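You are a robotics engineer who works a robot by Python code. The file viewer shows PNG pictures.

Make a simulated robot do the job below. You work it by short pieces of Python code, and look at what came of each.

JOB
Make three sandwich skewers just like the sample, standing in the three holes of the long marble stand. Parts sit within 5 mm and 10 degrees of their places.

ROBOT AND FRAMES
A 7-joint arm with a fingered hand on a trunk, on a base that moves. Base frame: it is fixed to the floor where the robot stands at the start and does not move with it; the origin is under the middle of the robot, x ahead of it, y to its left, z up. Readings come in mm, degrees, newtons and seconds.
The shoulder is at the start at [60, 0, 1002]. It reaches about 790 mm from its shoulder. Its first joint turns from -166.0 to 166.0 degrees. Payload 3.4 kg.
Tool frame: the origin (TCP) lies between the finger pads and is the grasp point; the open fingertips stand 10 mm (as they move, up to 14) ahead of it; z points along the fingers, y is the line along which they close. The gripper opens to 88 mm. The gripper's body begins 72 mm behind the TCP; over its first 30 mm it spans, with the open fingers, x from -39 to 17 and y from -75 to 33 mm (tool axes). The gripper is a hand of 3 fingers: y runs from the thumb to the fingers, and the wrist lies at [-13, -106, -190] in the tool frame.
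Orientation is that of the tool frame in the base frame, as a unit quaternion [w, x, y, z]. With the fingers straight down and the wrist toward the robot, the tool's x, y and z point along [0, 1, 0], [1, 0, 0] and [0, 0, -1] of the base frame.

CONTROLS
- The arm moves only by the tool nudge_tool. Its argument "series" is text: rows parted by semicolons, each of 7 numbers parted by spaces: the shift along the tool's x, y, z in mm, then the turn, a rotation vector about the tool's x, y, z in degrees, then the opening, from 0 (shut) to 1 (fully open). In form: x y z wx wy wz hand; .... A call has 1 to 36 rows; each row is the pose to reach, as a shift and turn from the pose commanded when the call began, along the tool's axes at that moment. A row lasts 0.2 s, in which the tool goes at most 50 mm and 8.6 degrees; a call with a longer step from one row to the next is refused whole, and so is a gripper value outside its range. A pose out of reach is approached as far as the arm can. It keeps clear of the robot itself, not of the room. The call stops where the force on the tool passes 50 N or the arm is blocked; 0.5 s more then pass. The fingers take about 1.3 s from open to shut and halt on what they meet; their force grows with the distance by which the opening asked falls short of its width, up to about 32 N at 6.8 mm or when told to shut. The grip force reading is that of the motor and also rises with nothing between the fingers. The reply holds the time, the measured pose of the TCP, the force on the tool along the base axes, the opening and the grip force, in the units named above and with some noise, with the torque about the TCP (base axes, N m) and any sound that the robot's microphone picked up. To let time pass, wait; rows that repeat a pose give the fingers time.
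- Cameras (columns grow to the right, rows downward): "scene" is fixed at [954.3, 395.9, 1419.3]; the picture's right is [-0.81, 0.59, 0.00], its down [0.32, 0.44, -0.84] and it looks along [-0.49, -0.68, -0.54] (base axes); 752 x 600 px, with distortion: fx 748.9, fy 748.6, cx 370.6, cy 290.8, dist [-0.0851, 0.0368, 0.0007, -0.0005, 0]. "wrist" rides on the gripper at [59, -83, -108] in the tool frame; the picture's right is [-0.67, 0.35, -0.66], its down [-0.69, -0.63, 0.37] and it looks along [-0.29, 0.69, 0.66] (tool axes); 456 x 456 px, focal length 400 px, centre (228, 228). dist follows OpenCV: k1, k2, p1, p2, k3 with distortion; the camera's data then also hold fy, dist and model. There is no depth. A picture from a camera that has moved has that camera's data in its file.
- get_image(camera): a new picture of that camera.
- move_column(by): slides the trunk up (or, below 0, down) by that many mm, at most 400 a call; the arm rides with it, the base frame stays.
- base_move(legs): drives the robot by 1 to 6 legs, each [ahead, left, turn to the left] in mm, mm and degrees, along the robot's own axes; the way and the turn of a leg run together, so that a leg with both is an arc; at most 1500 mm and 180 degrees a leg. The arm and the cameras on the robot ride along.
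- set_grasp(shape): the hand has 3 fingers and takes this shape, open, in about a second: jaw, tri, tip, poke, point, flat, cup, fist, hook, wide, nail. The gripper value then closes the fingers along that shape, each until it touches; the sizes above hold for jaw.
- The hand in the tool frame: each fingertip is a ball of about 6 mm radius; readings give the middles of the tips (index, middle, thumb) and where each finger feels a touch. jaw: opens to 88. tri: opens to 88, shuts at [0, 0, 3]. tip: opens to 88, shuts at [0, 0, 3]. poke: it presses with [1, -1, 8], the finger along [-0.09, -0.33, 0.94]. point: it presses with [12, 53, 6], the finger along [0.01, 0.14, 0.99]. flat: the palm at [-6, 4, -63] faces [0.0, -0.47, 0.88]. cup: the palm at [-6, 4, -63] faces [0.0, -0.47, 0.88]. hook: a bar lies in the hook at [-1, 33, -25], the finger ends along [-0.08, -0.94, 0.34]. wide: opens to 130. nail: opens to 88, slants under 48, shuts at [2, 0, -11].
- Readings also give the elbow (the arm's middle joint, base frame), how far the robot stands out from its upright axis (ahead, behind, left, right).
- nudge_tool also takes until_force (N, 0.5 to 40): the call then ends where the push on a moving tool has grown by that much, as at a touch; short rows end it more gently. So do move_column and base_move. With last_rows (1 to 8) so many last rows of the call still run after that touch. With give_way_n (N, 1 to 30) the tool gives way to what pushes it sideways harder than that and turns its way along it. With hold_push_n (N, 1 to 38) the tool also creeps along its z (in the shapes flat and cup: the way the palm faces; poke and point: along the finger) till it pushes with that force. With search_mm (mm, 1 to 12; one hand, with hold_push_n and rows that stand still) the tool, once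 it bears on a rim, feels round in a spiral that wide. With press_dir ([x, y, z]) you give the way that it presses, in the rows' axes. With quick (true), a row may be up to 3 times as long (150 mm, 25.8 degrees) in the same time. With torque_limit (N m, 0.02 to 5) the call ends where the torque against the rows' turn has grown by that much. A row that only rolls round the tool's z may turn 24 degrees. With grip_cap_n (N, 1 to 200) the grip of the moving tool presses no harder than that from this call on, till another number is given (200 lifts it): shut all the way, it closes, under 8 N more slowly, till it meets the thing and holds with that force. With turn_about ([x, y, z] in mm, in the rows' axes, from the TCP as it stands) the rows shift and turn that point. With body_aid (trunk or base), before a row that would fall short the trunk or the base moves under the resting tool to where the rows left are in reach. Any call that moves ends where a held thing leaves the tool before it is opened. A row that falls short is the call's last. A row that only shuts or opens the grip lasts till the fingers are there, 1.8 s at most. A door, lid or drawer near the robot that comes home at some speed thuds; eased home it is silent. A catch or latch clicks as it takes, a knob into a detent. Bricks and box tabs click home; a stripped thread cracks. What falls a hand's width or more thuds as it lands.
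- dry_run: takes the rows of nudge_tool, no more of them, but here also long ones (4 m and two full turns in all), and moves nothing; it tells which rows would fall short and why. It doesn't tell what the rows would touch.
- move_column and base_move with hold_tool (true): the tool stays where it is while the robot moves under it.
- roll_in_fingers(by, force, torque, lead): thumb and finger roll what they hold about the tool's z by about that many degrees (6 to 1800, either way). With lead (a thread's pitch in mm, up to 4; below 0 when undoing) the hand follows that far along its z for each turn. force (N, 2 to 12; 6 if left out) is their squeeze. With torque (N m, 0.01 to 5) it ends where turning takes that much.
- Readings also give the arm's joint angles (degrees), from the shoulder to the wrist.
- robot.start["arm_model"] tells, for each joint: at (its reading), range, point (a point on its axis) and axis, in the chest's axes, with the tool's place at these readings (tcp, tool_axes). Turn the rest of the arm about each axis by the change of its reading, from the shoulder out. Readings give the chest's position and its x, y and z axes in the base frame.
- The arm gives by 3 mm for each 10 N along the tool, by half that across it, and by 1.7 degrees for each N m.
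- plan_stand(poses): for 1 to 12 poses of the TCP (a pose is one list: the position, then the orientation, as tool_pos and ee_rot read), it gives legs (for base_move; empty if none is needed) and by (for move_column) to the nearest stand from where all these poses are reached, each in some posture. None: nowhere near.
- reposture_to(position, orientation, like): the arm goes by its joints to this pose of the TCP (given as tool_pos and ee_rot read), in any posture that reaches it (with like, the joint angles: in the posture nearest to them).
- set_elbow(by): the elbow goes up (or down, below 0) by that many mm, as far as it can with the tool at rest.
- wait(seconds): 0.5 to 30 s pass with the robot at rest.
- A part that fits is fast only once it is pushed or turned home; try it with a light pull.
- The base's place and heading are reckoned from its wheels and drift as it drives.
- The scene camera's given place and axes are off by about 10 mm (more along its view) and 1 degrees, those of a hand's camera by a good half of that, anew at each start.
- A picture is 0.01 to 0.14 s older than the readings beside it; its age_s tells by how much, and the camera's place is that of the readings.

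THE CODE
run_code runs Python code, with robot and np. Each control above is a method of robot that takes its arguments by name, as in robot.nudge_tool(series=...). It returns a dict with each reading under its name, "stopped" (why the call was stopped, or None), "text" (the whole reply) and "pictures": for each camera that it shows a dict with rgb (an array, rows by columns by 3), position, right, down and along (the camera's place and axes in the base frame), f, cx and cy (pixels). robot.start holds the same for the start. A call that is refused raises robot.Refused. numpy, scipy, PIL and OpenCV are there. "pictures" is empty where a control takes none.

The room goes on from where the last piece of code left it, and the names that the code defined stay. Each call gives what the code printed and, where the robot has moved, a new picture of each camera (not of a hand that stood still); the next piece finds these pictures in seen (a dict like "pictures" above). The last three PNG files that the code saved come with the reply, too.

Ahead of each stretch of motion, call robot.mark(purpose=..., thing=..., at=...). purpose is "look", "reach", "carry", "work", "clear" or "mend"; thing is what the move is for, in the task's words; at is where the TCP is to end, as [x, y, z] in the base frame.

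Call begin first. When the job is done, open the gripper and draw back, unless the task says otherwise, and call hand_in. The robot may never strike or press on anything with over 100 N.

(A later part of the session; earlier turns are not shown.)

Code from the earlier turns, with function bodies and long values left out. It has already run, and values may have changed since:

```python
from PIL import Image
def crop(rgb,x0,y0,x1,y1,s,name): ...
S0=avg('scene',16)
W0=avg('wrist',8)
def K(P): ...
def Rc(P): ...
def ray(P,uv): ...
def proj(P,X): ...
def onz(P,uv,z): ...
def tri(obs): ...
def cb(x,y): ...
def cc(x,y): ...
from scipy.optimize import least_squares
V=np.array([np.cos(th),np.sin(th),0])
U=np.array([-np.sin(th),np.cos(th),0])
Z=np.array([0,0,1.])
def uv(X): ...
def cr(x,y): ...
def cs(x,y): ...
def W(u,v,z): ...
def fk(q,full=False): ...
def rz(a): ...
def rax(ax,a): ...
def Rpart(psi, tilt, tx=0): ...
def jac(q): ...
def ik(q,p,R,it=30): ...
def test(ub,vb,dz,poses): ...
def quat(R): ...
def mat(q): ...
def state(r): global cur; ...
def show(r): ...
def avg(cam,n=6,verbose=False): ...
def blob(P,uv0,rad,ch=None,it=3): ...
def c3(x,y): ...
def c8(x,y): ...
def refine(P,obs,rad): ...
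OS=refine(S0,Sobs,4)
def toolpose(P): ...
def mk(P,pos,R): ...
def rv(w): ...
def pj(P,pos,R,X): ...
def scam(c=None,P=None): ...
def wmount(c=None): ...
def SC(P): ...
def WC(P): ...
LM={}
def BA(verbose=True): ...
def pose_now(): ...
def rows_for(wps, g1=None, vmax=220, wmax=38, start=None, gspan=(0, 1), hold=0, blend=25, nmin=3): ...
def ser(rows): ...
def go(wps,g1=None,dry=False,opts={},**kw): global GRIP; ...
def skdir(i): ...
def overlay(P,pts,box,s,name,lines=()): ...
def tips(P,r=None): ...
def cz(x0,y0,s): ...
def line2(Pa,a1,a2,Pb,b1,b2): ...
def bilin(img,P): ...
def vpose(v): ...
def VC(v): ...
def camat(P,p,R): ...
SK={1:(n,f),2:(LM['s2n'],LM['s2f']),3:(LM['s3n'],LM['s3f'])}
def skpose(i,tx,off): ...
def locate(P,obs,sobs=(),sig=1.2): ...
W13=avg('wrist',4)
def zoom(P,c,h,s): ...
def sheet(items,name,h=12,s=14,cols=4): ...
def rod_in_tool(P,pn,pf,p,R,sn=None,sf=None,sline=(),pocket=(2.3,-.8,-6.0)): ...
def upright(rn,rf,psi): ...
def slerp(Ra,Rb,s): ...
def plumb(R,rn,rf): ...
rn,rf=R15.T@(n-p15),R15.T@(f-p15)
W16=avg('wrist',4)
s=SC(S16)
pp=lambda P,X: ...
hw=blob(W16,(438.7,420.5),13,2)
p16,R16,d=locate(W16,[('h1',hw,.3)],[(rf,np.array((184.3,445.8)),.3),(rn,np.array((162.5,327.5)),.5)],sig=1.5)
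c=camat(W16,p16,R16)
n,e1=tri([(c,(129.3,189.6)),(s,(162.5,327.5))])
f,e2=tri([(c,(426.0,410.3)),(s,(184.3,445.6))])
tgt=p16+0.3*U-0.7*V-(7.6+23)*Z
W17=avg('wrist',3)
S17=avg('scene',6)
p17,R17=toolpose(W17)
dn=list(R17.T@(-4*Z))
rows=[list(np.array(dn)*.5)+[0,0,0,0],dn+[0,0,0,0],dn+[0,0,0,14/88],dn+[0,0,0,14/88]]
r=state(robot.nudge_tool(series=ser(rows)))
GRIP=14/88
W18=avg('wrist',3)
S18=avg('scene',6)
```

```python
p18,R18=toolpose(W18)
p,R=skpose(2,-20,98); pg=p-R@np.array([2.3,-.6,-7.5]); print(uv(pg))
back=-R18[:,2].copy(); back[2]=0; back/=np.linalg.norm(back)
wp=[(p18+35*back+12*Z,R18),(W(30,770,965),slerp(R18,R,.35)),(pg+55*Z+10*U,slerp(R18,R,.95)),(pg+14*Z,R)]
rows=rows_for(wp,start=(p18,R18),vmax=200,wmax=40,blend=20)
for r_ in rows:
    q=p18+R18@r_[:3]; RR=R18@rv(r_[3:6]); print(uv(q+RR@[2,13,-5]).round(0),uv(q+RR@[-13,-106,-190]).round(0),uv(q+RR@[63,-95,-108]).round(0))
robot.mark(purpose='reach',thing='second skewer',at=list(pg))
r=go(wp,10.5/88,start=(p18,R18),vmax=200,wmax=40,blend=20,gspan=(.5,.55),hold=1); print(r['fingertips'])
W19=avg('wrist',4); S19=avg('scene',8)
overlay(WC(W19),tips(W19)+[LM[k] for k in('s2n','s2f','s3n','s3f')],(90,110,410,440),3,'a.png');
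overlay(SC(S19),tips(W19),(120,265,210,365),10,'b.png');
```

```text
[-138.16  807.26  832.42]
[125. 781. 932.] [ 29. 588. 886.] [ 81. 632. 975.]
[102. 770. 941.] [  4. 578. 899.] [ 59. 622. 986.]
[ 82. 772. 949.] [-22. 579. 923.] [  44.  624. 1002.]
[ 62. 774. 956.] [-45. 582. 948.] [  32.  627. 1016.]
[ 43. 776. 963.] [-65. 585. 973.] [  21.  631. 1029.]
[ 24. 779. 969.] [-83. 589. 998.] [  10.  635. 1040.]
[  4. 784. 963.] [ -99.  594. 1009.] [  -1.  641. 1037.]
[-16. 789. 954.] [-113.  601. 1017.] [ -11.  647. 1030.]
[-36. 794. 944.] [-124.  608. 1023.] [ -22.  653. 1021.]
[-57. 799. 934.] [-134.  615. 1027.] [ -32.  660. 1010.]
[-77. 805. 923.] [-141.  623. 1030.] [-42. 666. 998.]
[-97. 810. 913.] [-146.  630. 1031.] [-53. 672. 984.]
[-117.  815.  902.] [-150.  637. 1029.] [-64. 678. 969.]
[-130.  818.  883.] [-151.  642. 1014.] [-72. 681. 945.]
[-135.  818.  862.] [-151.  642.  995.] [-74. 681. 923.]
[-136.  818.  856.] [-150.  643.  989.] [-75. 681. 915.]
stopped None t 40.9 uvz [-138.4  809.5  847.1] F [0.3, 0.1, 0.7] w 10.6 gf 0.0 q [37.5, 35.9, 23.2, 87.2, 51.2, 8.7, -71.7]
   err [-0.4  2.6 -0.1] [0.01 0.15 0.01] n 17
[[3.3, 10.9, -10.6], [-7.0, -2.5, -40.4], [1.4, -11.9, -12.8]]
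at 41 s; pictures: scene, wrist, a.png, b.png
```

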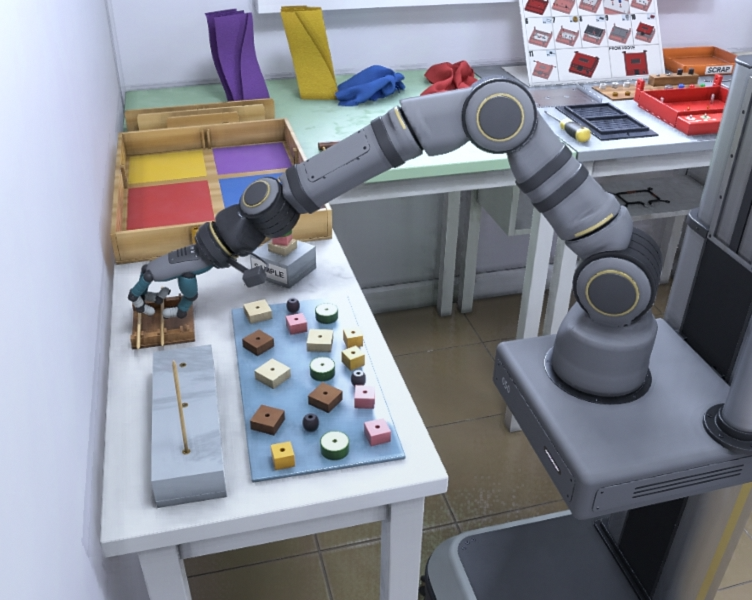

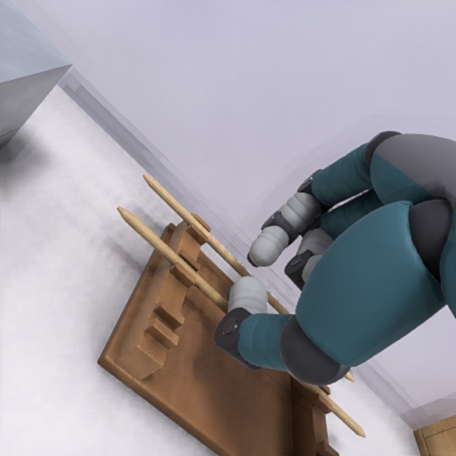

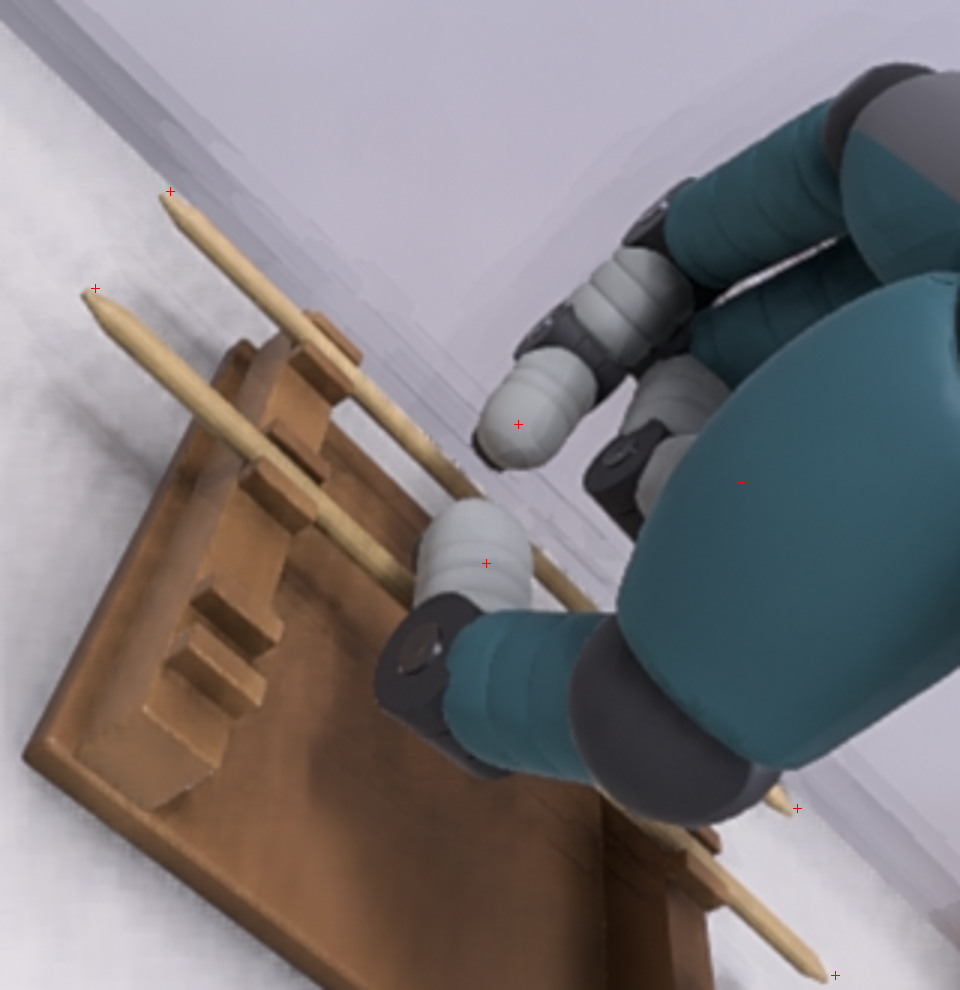

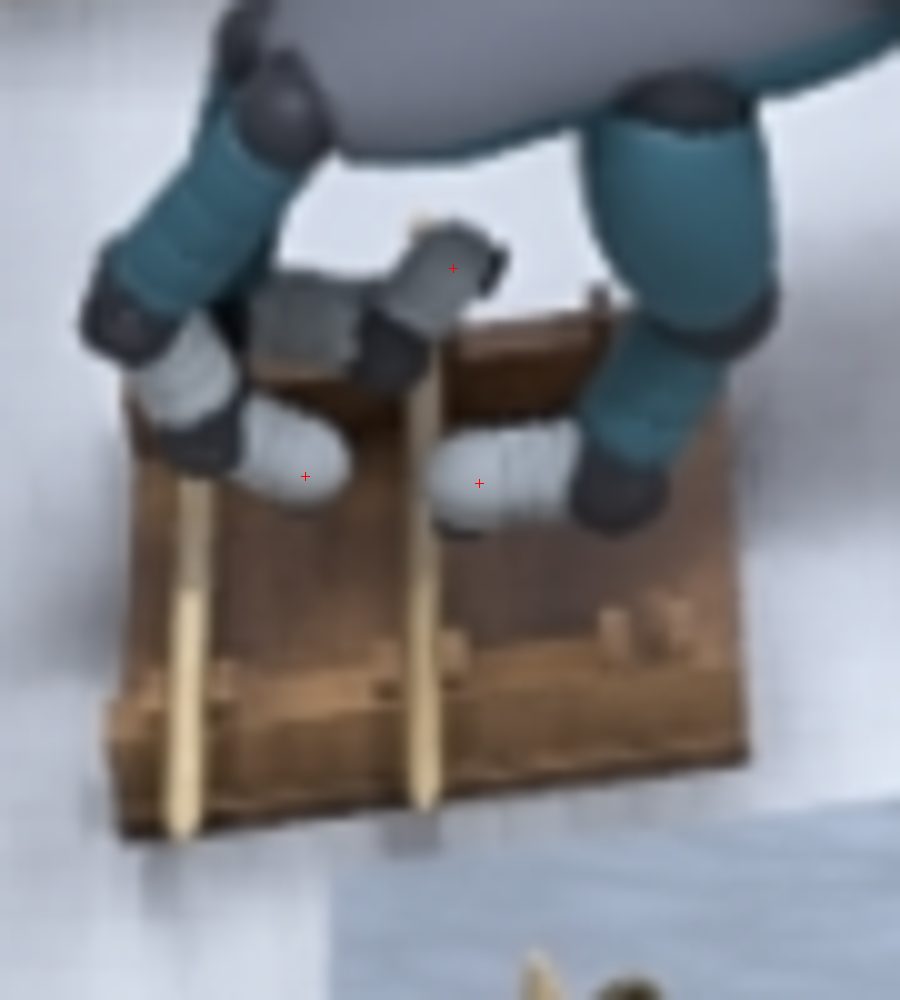

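```python
a=cz(90,110,3); b=cz(120,265,10); FT=np.array(cur['fingertips'])
p19,R19,d=locate(W19,[('s2n',a(85,292),.6),('s3n',a(162,196),.6),('s2f',a(827,980),.6),('s3f',a(793,813),.6)],[(FT[0],b(305,462),1),(FT[2],b(475,477),1)],sig=1.5); print(d,uv(p19-pg))
r=go([(pg+8*Z,R),(pg,R)],start=(p19,R19),vmax=35,blend=4,hold=1)
W20=avg('wrist',4); S20=avg('scene',8)
overlay(WC(W20),tips(W20)+[LM[k] for k in('s2n','s2f','s3n','s3f')],(90,110,410,440),3,'a.png');
overlay(SC(S20),tips(W20),(120,265,210,365),10,'b.png');
```

```text
locate res [ 0.1  0.3  0.1 -0.3  0.6  0.1 -0.9 -0.4 -0.5  0.7 -0.1 -0.1  0.2 -0.4  0.7  0.1  0.   0.4]
[ 0.36 -0.54  1.03  0.01  0.    0.07] [-0.76  3.12 14.91]
stopped None t 42.2 uvz [-136.9  806.5  832.2] F [-0.2, 0.5, 0.0] w 10.6 gf 0.2 q [42.0, 37.8, 29.1, 89.1, 51.9, 5.4, -75.8]
   err [ 0.6 -1.6  1.2] [-0.09  0.06 -0.06] n 6
at 42 s; pictures: scene, wrist, a.png, b.png
```

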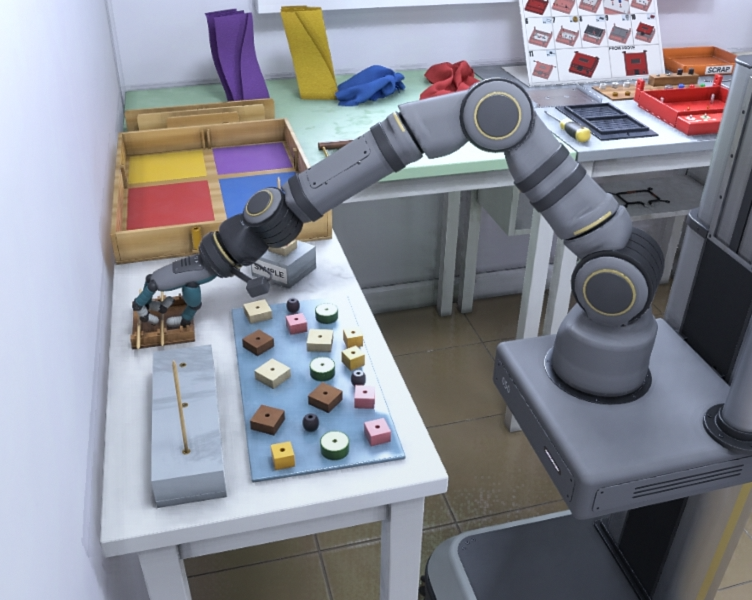

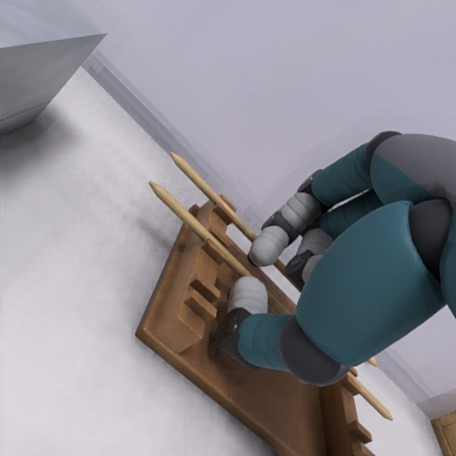

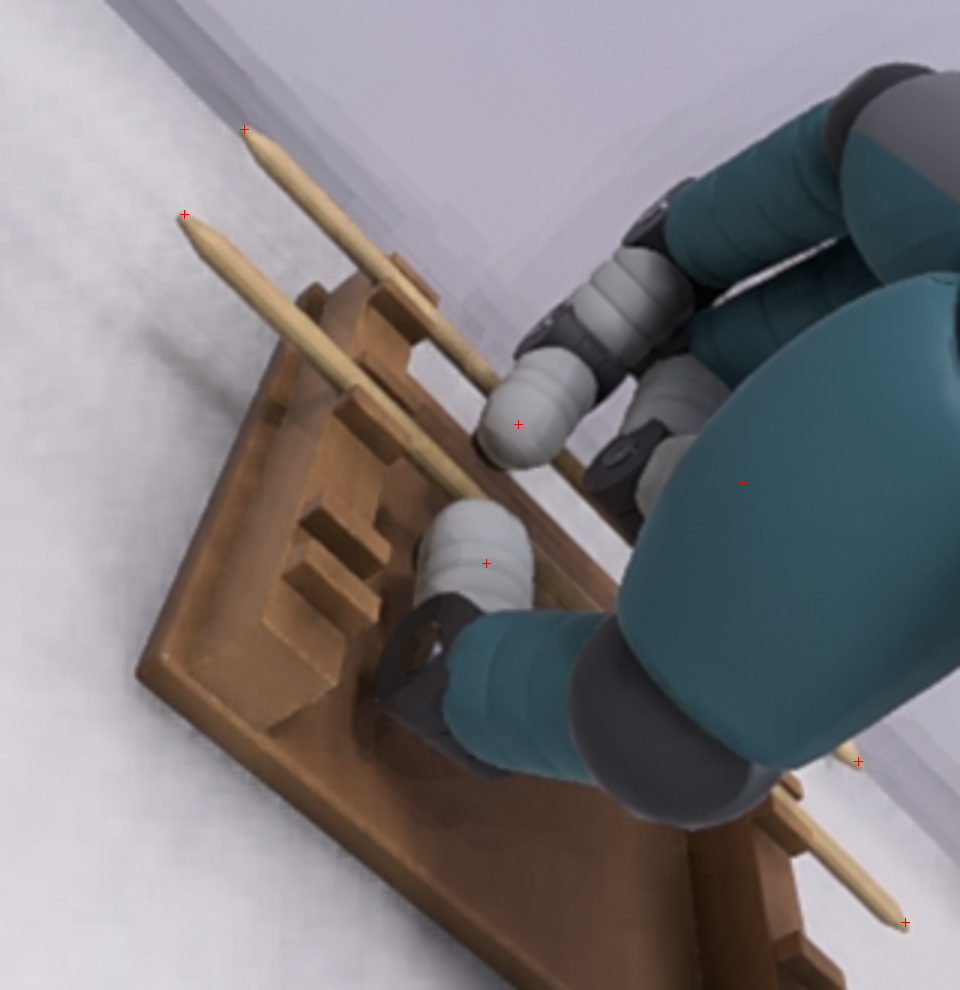

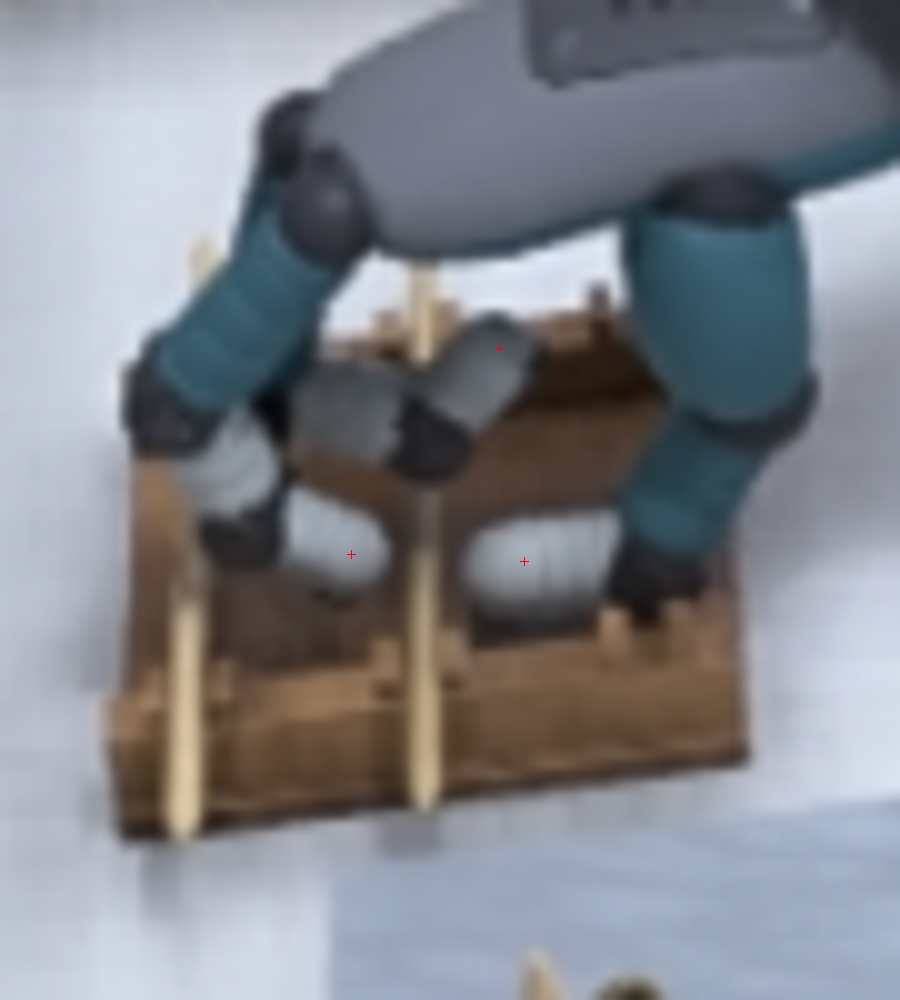

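```python
a13=cz(110,110,3)
q,Q,d=locate(W13,[('s2n',a13(120,61),.6),('s3n',a13(175,7),.6),(SK[1][0],a13(107,191),.6),(SK[1][1],a13(845,921),.6)],sig=1.5); print('worked',Q.T@((SK[1][0]*.64+SK[1][1]*.36)-q))
p20,R20,d=locate(W20,[('s2n',a(180,217),.6),('s3n',a(244,130),.6),('s2f',a(907,929),.6),('s3f',a(861,768),.6)],[(FT[0],b(347,553),1),(FT[2],b(514,565),1)],sig=1.5); e=R20.T@(p-p20); print(d,'now',e)
```

```text
locate res [ 0.4 -0.1  0.5  0.8 -1.  -0.3  0.4 -0.3  0.5  0.1  0.5 -0.6  0.2 -0.4]
worked [ 1.95 -0.55 -7.46]
locate res [ 0.6 -0.3 -0.6  0.5  0.4  0.3 -0.6 -0.7 -0.5  0.3  0.1 -0.3  0.7 -0.3 -0.1  0.   0.3  0.4]
[ 1.08 -0.52 -0.09  0.    0.05  0.06] now [ 1.73 -0.58 -6.31]
at 42 s; pictures: none, as the robot has not moved
```

```python
d=[0,0,1.3,0,0,0]
rows=[d+[GRIP],d+[0]]+[d+[0]]*2
r=state(robot.nudge_tool(series=ser(rows),grip_cap_n=5)); GRIP=0; show(r); print(r['fingertips'],r.get('touch'))
robot.mark(purpose='carry',thing='second skewer',at=list(LM['h2']+70*Z))
RN1,RF1,RI1=rn.copy(),rf.copy(),R16.copy()
if r.get('touch') and r['touch'][0] and r['touch'][2]:
    q,Q=pose_now(); r=go([(q+14*Z,Q)],vmax=35,hold=1); print(r['fingertips'],r.get('touch'))
W21=avg('wrist',3); S21=avg('scene',5)
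overlay(WC(W21),tips(W21),(90,110,456,456),3,'a.png');
```

```text
stopped None t 43.9 uvz [-137.1  806.3  831.8] F [0.2, -1.4, 0.3] w 0.0 gf 4.7 q [42.2, 37.9, 29.3, 89.1, 51.9, 5.3, -75.9]
[[3.8, 4.9, -9.2], [-7.1, -3.1, -44.6], [2.3, -7.2, -12.3]] [[2.1, 0.8, -7.0], None, [0.9, -3.2, -7.3]]
stopped None t 45.3 uvz [-137.2  804.   844.8] F [-0.8, -0.6, -0.4] w 0.0 gf 4.9 q [39.7, 35.3, 25.6, 89.0, 51.4, 7.7, -73.0]
   err [-0.2  0.1 -2. ] [-0.07  0.17  0.01] n 6
[[4.3, 4.4, -9.8], [-6.8, -3.2, -47.1], [2.3, -7.2, -12.3]] [[0.6, 0.3, -7.0], None, [1.9, -2.8, -7.4]]
at 45 s; pictures: scene, wrist, a.png
```

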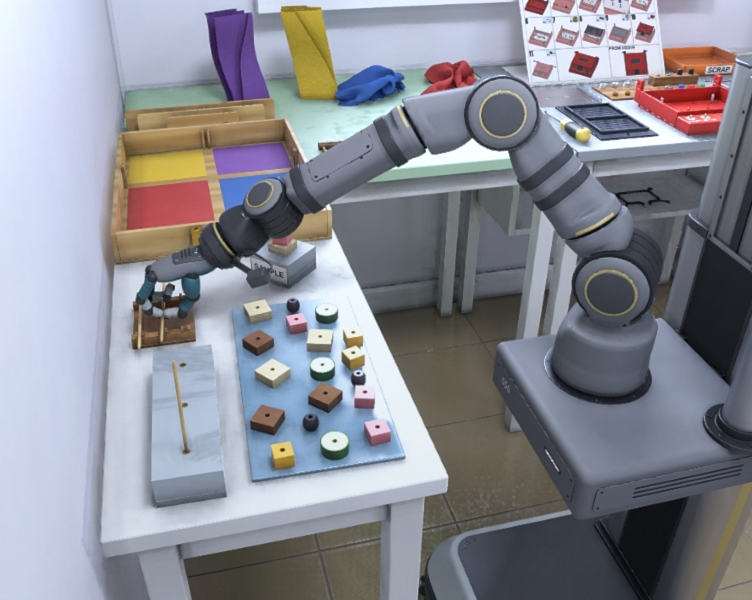

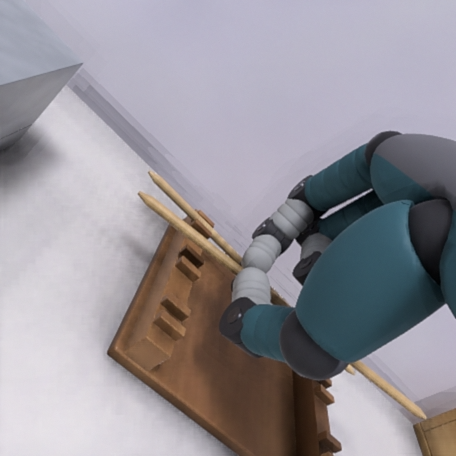

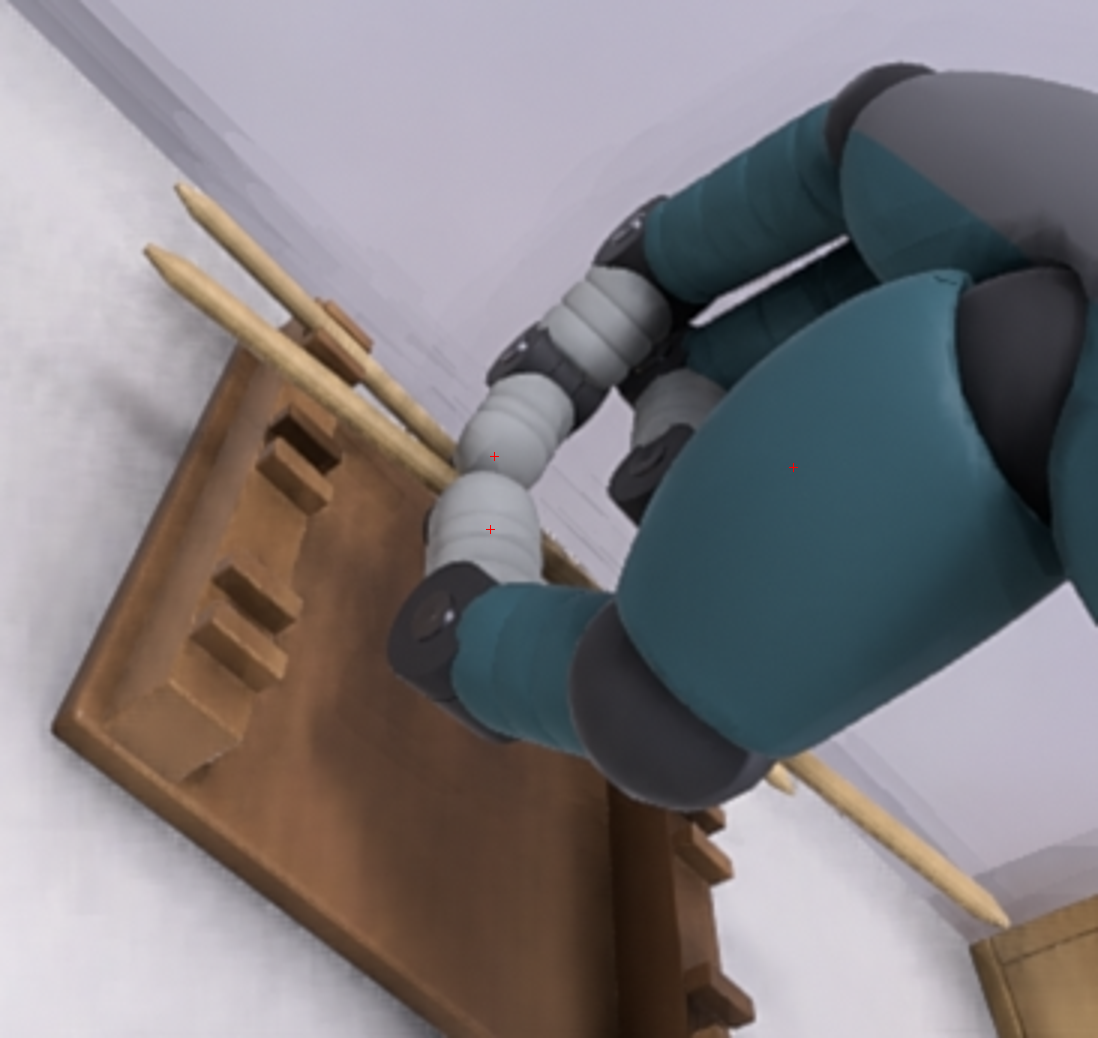

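```python
p21,R21=toolpose(W21)
rn,rf,_=rod_in_tool(W21,a(145,247),a(1009,923),p21,R21,pocket=(2.3,-1,-6)); print(rn,rf)
Ri=plumb(Rpart(-30,90),rn,rf); pi_=LM['h2']+10*Z-Ri@rf
wp=[(p21+45*Z-5*V,slerp(R21,Ri,.05)),(W(-70,785,965),slerp(R21,Ri,.55)),(pi_+12*Z-20*U,slerp(R21,Ri,.97)),(pi_,Ri)]
rows=rows_for(wp,start=(p21,R21),vmax=160,wmax=36,blend=20)
low=min((p21+R21@r_[:3]+R21@rv(r_[3:6])@rf)[2] for r_ in rows[2:]); print('lowest tip',low)
assert low>868
r=go(wp,start=(p21,R21),vmax=160,wmax=36,blend=20,hold=1); print(r['fingertips'],r.get('touch'))
def rodsheet(Wp,Sp,h):
    p,R=toolpose(Wp); c=WC(Wp); s=SC(Sp)
    it=[(Wp,pp(c,p+R@rn)),(Wp,pp(c,p+R@rf)),(Wp,pp(c,LM[h])),(Sp,pp(s,p+R@rn)),(Sp,pp(s,p+R@rf)),(Sp,OS[h][0])]
    sheet(it,'a.png',cols=3,h=16,s=12); return [x[1] for x in it]
W22=avg('wrist',4); S22=avg('scene',8); G=rodsheet(W22,S22,'h2'); print(G)
```

```text
rod res [ 0.  -0.1  0.4  0.5 -0.  -0.   0.  -0.1  0.1 -0.1  0.1]
[52.48 -0.37  1.99] [-94.83  -1.28 -22.27]
lowest tip 871.3053785469283
stopped None t 49.3 uvz [ 70.4 781.4 968.5] F [-0.4, 0.1, 0.3] w 0.0 gf 5.2 q [47.4, 39.3, 48.2, 110.3, 140.7, 49.8, -84.6]
   err [ 0.8 -1.2  1.4] [-0.08 -0.58 -0.01] n 18
[[4.1, 3.2, -11.9], [-6.8, -3.2, -47.1], [3.1, -5.9, -13.0]] [[1.4, 0.2, -5.5], None, [3.1, -2.6, -6.5]]
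[array([137.94, 192.08]), array([425.96, 417.38]), array([446.16, 429.91]), array([165.4 , 283.63]), array([182.88, 397.53]), array([183.96, 404.62])]
at 49 s; pictures: scene, wrist, a.png
```

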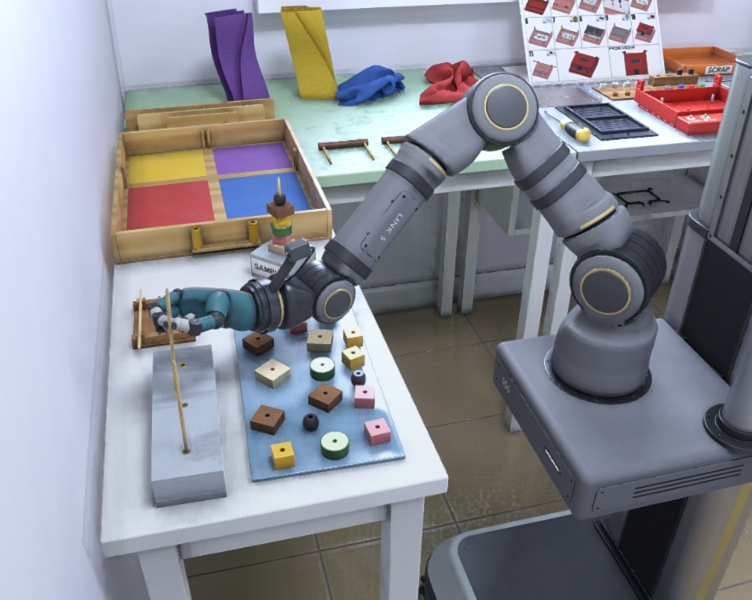

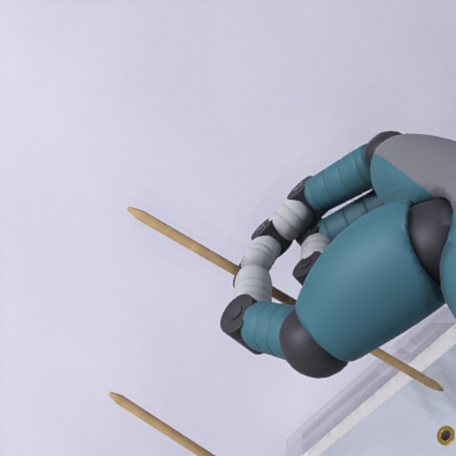

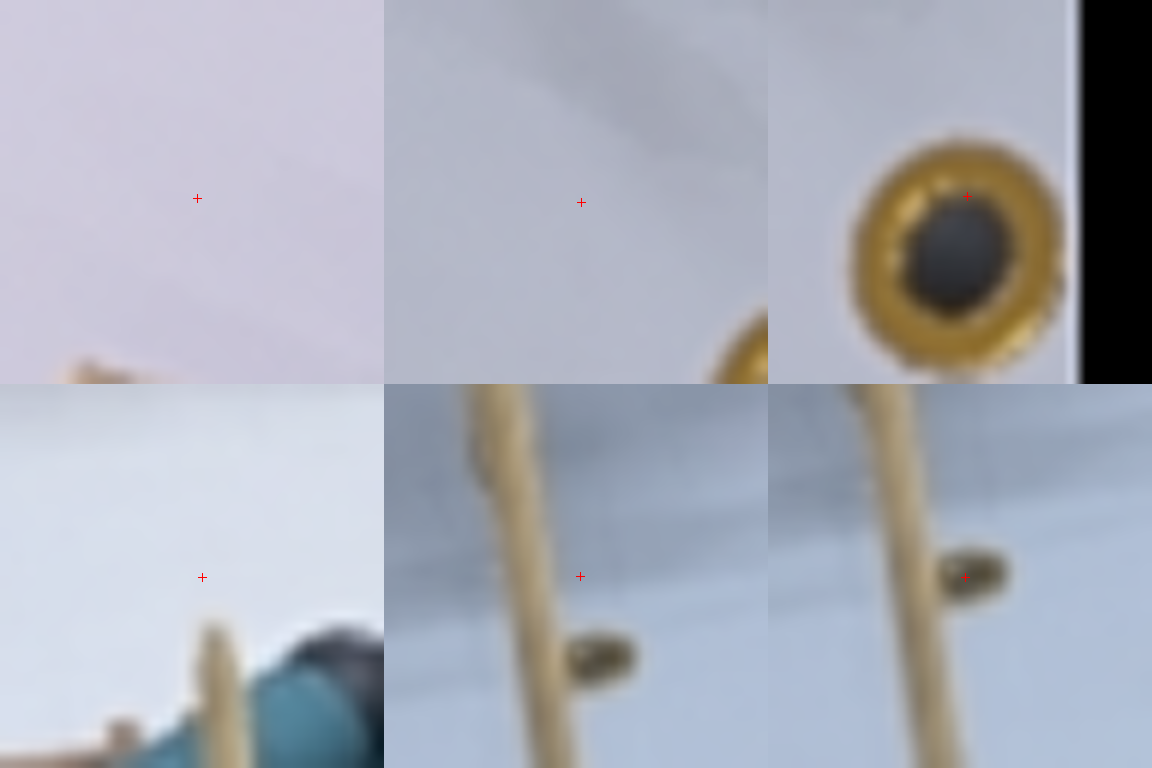

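```python
hw=blob(W22,(445.4,434.8),11,2); print(hw)
sheet([(W22,(127.7,208.2)),(W22,(442.7,389.5)),(W22,(109.5,393)),(S22,(166.4,287.4)),(S22,(175.5,388)),(S22,(171,355))],'a.png',cols=3,h=16,s=12)
p22,R22,d=locate(W22,[('h2',hw,.4)],sig=1.2); print(d)
rn,rf,dd=rod_in_tool(W22,np.array((127.7,208.2)),np.array((442.7,389.5)),p22,R22,sn=np.array((166.4,287.4)),pocket=(2.3,-1.2,-5)); print(rn,rf,dd)
print(uv(p22+dd+R22@rn-LM['h2']),uv(p22+dd+R22@rf-LM['h2']))
overlay(SC(S22),[p22+dd+R22@rn,p22+dd+R22@rf],(140,275,220,420),7,'b.png');
```

```text
[445.37 435.02]
locate res [ 0.1 -0.2  0.4 -1.5  0.4 -0.4 -0.1  0. ]
[ 0.44 -1.79  0.52 -0.05 -0.01  0.  ]
rod res [ 0.  -0.3  1.3  1.5 -0.   0.5 -0.8 -0.2  0.6 -0.2  0.2 -0.1 -0.5]
[50.94 -5.2   6.72] [-92.95   9.41 -30.37] [-0.02  0.39 -0.6 ]
[  6.25  -2.54 159.79] [-12.67   5.82  11.92]
at 49 s; pictures: a.png, b.png
```

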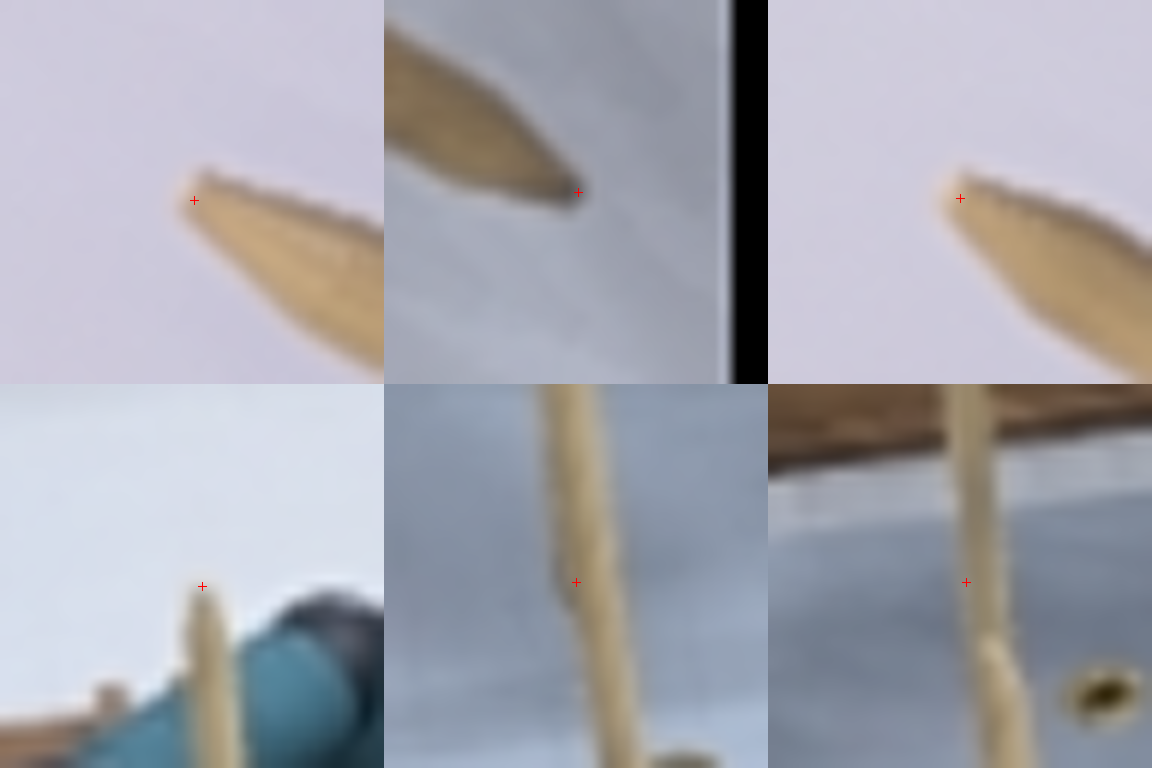

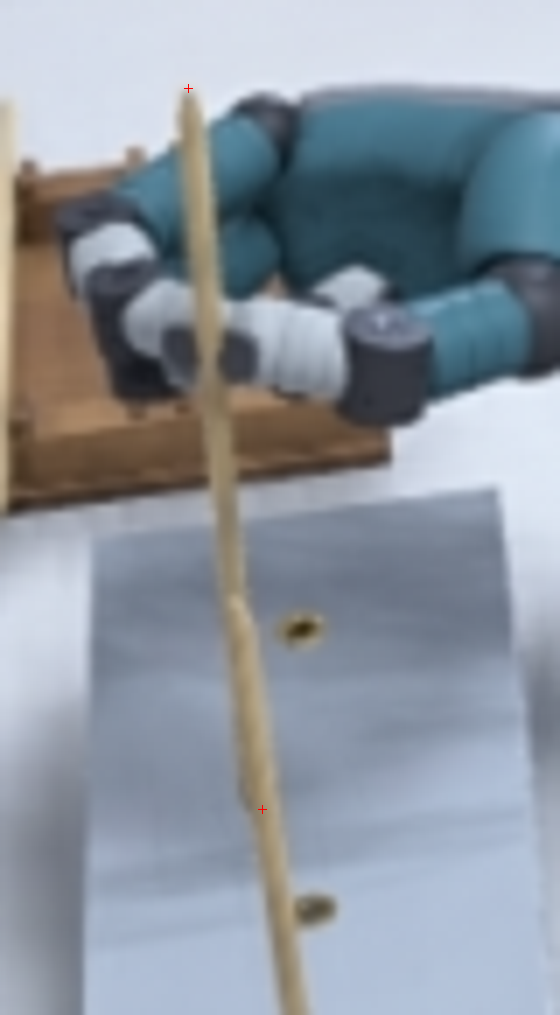

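```python
rn,rf,dd=rod_in_tool(W22,np.array((127.5,208.1)),np.array((442.7,389.5)),p22,R22,sn=np.array((166.5,287.6)),sf=np.array((176.3,391.3)),pocket=(2.3,-1.2,-5))
p22=p22+dd
Ri=plumb(R22,rn,rf); pi_=LM['h2']+6*Z-Ri@rf; print('wrist',uv(pi_+Ri@[-13,-106,-190]))
r=go([(pi_,Ri)],start=(p22,R22),vmax=40,wmax=12,hold=1); print(r['fingertips'],r.get('touch'))
W23=avg('wrist',4); S23=avg('scene',8); G=rodsheet(W23,S23,'h2'); print(G)
```

```text
rod res [ 0.8 -0.2  1.5  1.3  0.6  0.7 -1.1  0.2  0.8 -0.5  0.2 -0.1 -0.3  0.2 -0.7]
wrist [-30.33 594.32 917.62]
stopped None t 50.8 uvz [ 71.  781.6 965.8] F [0.0, -0.5, 0.0] w 0.0 gf 5.1 q [49.0, 41.0, 50.9, 111.3, 143.0, 48.7, -80.9]
   err [-0.8  0.2 -0.4] [0.01 0.28 0.06] n 7
[[3.7, 3.6, -11.5], [-7.0, -3.0, -47.9], [1.9, -6.2, -11.7]] [[0.6, 0.2, -5.9], None, [1.3, -2.8, -7.6]]
[array([127.59, 208.55]), array([442.38, 389.63]), array([450.34, 396.3 ]), array([163.93, 287.73]), array([183.47, 400.31]), array([183.96, 404.62])]
at 51 s; pictures: scene, wrist, a.png
```

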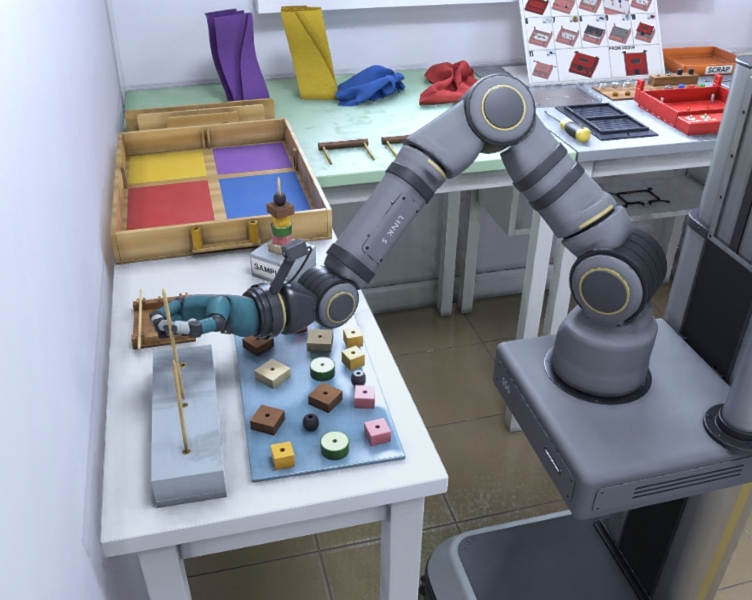

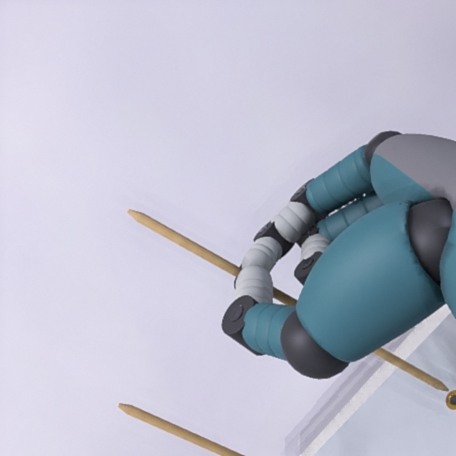

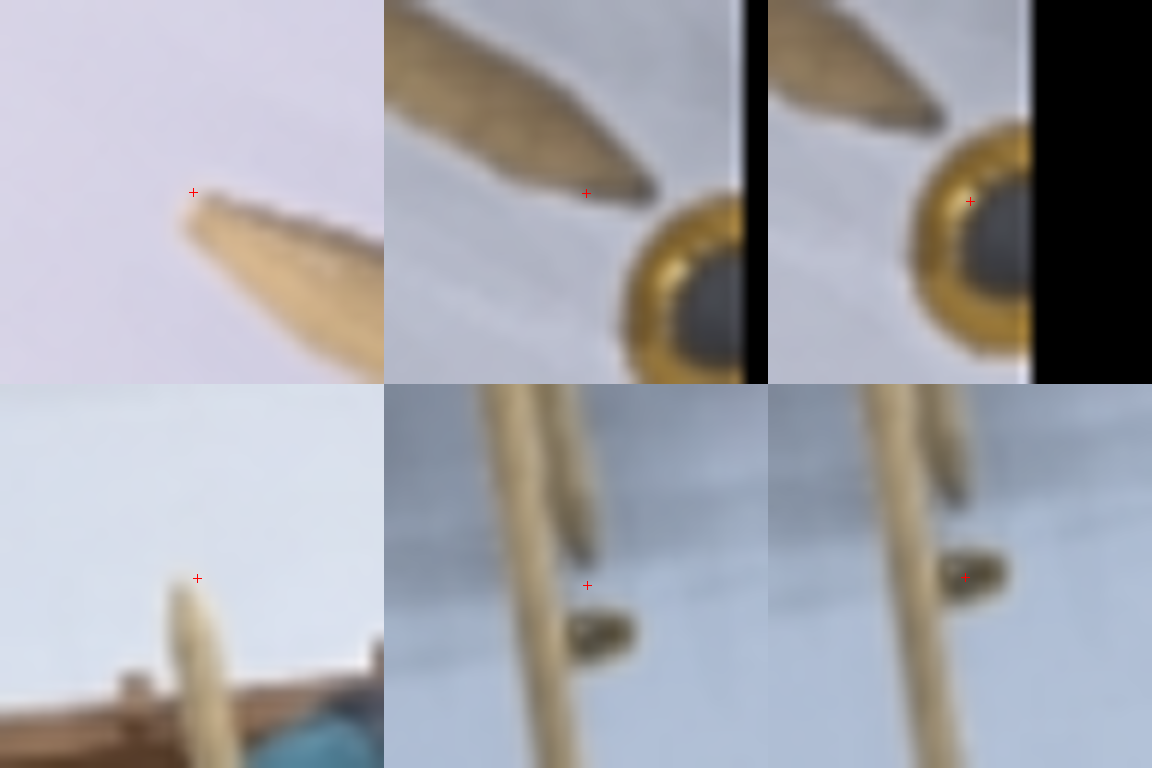

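```python
def finish(Wp,Sp,h,hw,wn,wf,sn,sf):
    p,R=toolpose(Wp); a,B=wmount(); sp,sR=scam()
    def res(x):
        n,f=x[:3],x[3:6]; q=p+x[6:9]; Q=rv(x[9:12])@R; d=(n-f)/np.linalg.norm(n-f)
        o=[[(np.linalg.norm(n-f)-150.3)/.5],np.cross(np.array([2.3,-1.3,-5])-f,d)/1.2,x[6:9]/1.2,x[9:]/.15,(pj(Wp,a,B,n)[0]-wn)/.5,(pj(Wp,a,B,f)[0]-wf)/.4,(pj(S0,sp,sR,q+Q@n)[0]-sn)/.4]
        if sf is not None: o.append((pj(S0,sp,sR,q+Q@f)[0]-sf)/.3)
        if hw is not None: o.append((pj(Wp,q+Q@a,Q@B,LM[h])[0]-hw)/.4)
        return np.concatenate(o)
    s=least_squares(res,np.r_[rn,rf,np.zeros(6)]); x=s.x; print(s.fun.round(1)); q=p+x[6:9]; Q=rv(x[9:12])@R
    print('top',uv(q+Q@x[:3]-LM[h]),'tip',uv(q+Q@x[3:6]-LM[h])); return q,Q,x[:3],x[3:6]
p23,R23,rn,rf=finish(W23,S23,'h2',(454.0,399.4),(127.5,210.1),(448.1,389.6),(162.7,287.7),(183.35,399.0))
```

```text
[-0.3 -0.1  1.   0.6  0.9 -0.2  0.9 -0.3 -0.3  0.  -0.1  0.2  0.  -0.1 -0.2 -0.4  0.1  0.3 -0.2 -0.1]
top [  0.13   1.65 156.12] tip [-2.61 -0.24  5.99]
at 51 s; pictures: none, as the robot has not moved
```

```python
Ri=plumb(R23,rn,rf); pi_=LM['h2']+1.5*Z+.4*U-Ri@rf
r=go([(pi_,Ri)],start=(p23,R23),vmax=25,wmax=12); print(r['fingertips'],r.get('touch'))
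W24=avg('wrist',4); S24=avg('scene',8); G=rodsheet(W24,S24,'h2'); print(G)
```

```text
stopped None t 52.1 uvz [ 72.2 780.  962.7] F [0.1, 0.7, 0.7] w 0.0 gf 4.9 q [48.5, 42.2, 50.7, 111.5, 143.3, 50.7, -81.5]
   err [ 0.8 -2.8  0.9] [ 0.15 -0.1  -0.03] n 4
[[3.7, 3.6, -11.5], [-7.0, -3.0, -47.9], [1.9, -6.2, -11.7]] [[1.2, -0.4, -6.2], None, [1.3, -2.0, -7.0]]
[array([127.47, 210.21]), array([448.1 , 389.58]), array([451.35, 384.78]), array([167.65, 290.5 ]), array([186.22, 403.6 ]), array([183.96, 404.62])]
at 52 s; pictures: scene, wrist, a.png
```

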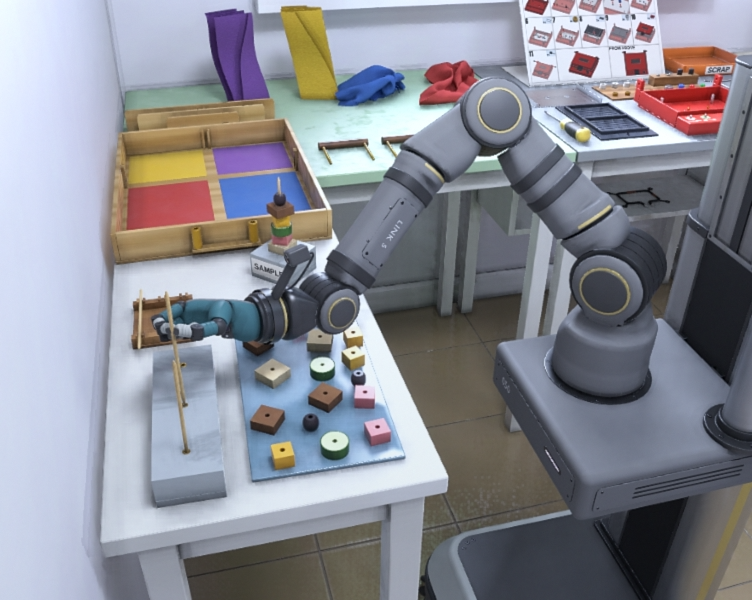

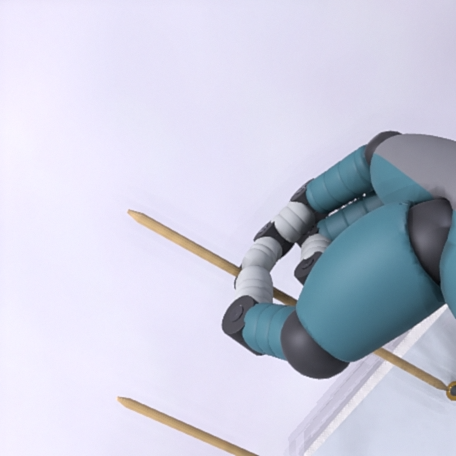

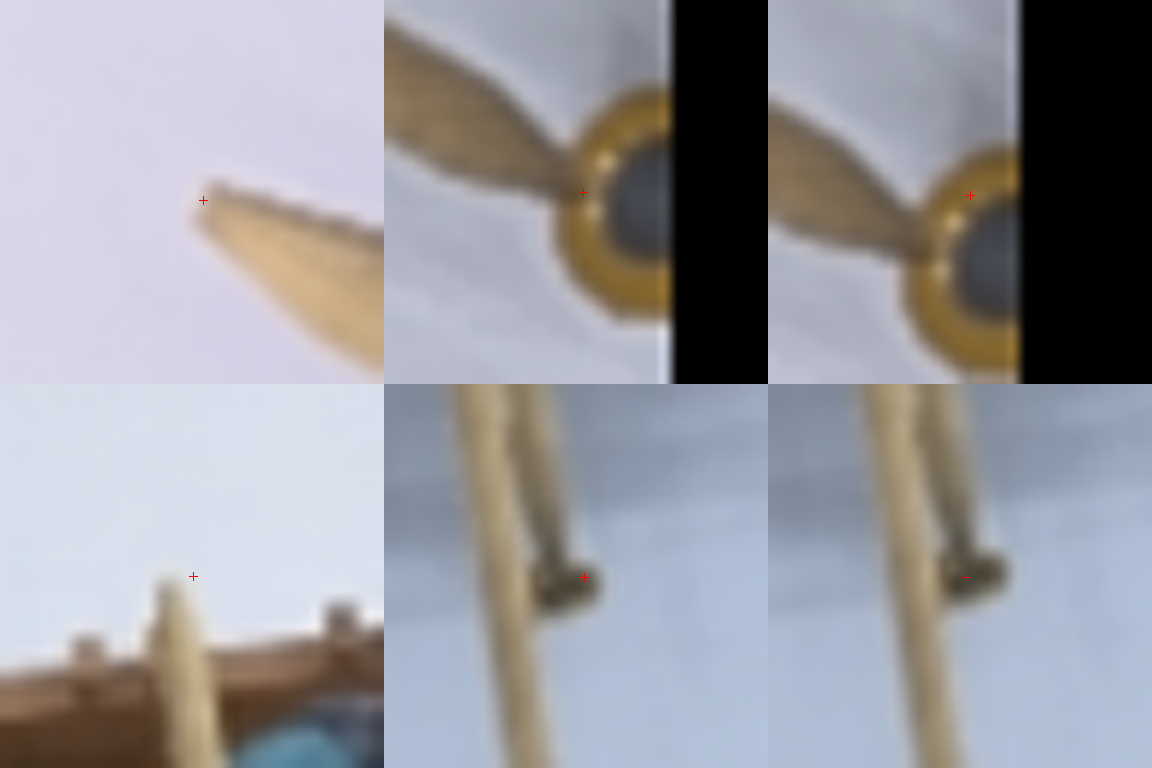

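```python
p24,R24,rn,rf=finish(W24,S24,'h2',(454.5,390.3),(127.4,210.4),(448.1,389.6),(165.6,290.7),(183.9,402.3))
e=p24+R24@rf-LM['h2']; lat=-e*[1,1,0]
assert np.linalg.norm(lat)<2.2
r=go([(p24+lat-1.5*Z,R24),(p24+lat-(e[2]+26)*Z,R24)],start=(p24,R24),vmax=24,blend=1,opts=dict(until_force=3)); print(r['fingertips'],r.get('touch'))
```

```text
[-1.  -0.1  0.9  0.6  1.5 -1.   0.6 -1.  -0.4  0.  -0.1  0.5 -0.  -0.6 -0.5 -1.4  1.1  1.4 -0.1  0.1]
top [  0.97  -0.72 153.19] tip [ 0.73 -0.72  3.37]
stopped None t 54.1 uvz [ 73.7 780.5 931.9] F [0.1, 0.1, 0.4] w 0.0 gf 5.2 q [46.1, 47.0, 47.7, 110.7, 142.0, 53.7, -84.0]
   err [ 2.2 -0.4 -2.5] [0.23 0.14 0.03] n 9
[[3.7, 3.6, -11.5], [-7.0, -3.0, -47.9], [1.9, -6.2, -11.7]] [[0.7, 0.4, -6.5], None, [1.8, -3.4, -6.5]]
at 54 s; pictures: scene, wrist
```

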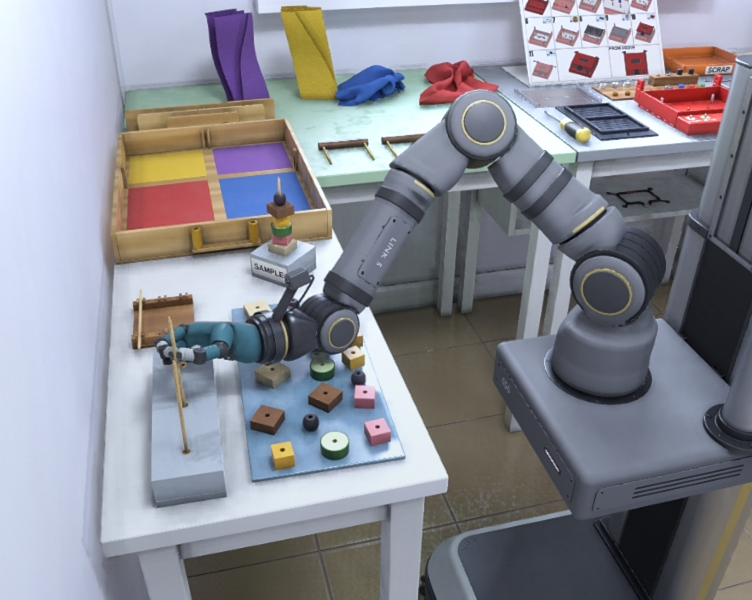

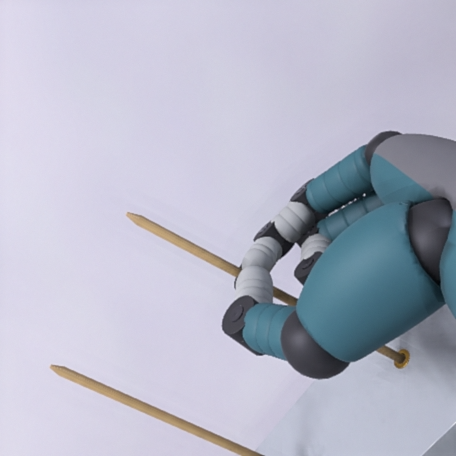

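```python
robot.mark(purpose='clear',thing='second skewer',at=list(p24-30*Z-30*R24[:,2]))
r=state(robot.nudge_tool(series=ser([[0,0,0,0,0,0,14/88]]*2))); GRIP=14/88; show(r); print(r['fingertips'],r.get('touch'))
W25=avg('wrist',3); S25=avg('scene',8)
overlay(SC(S25),[LM['s3n'],LM['s3f'],LM['h2']+120*Z],(110,270,210,380),8,'b.png')
crop(W0['rgb'],0,120,100,280,6,'a.png')
d=np.abs(S25['rgb'].astype(int)-S0['rgb']).max(2); Image.fromarray(np.clip(d[270:510,100:430]*3,0,255).astype(np.uint8)).resize((990,720)).save('c.png')
```

```text
stopped None t 55.5 uvz [ 73.8 780.3 932. ] F [0.0, 0.4, -0.4] w 13.8 gf 0.0 q [46.1, 47.0, 47.7, 110.7, 142.1, 53.7, -84.0]
[[1.8, 13.0, -10.4], [-7.2, -2.9, -39.7], [2.1, -13.3, -10.4]] None
at 56 s; pictures: scene, wrist, b.png, a.png, c.png
```

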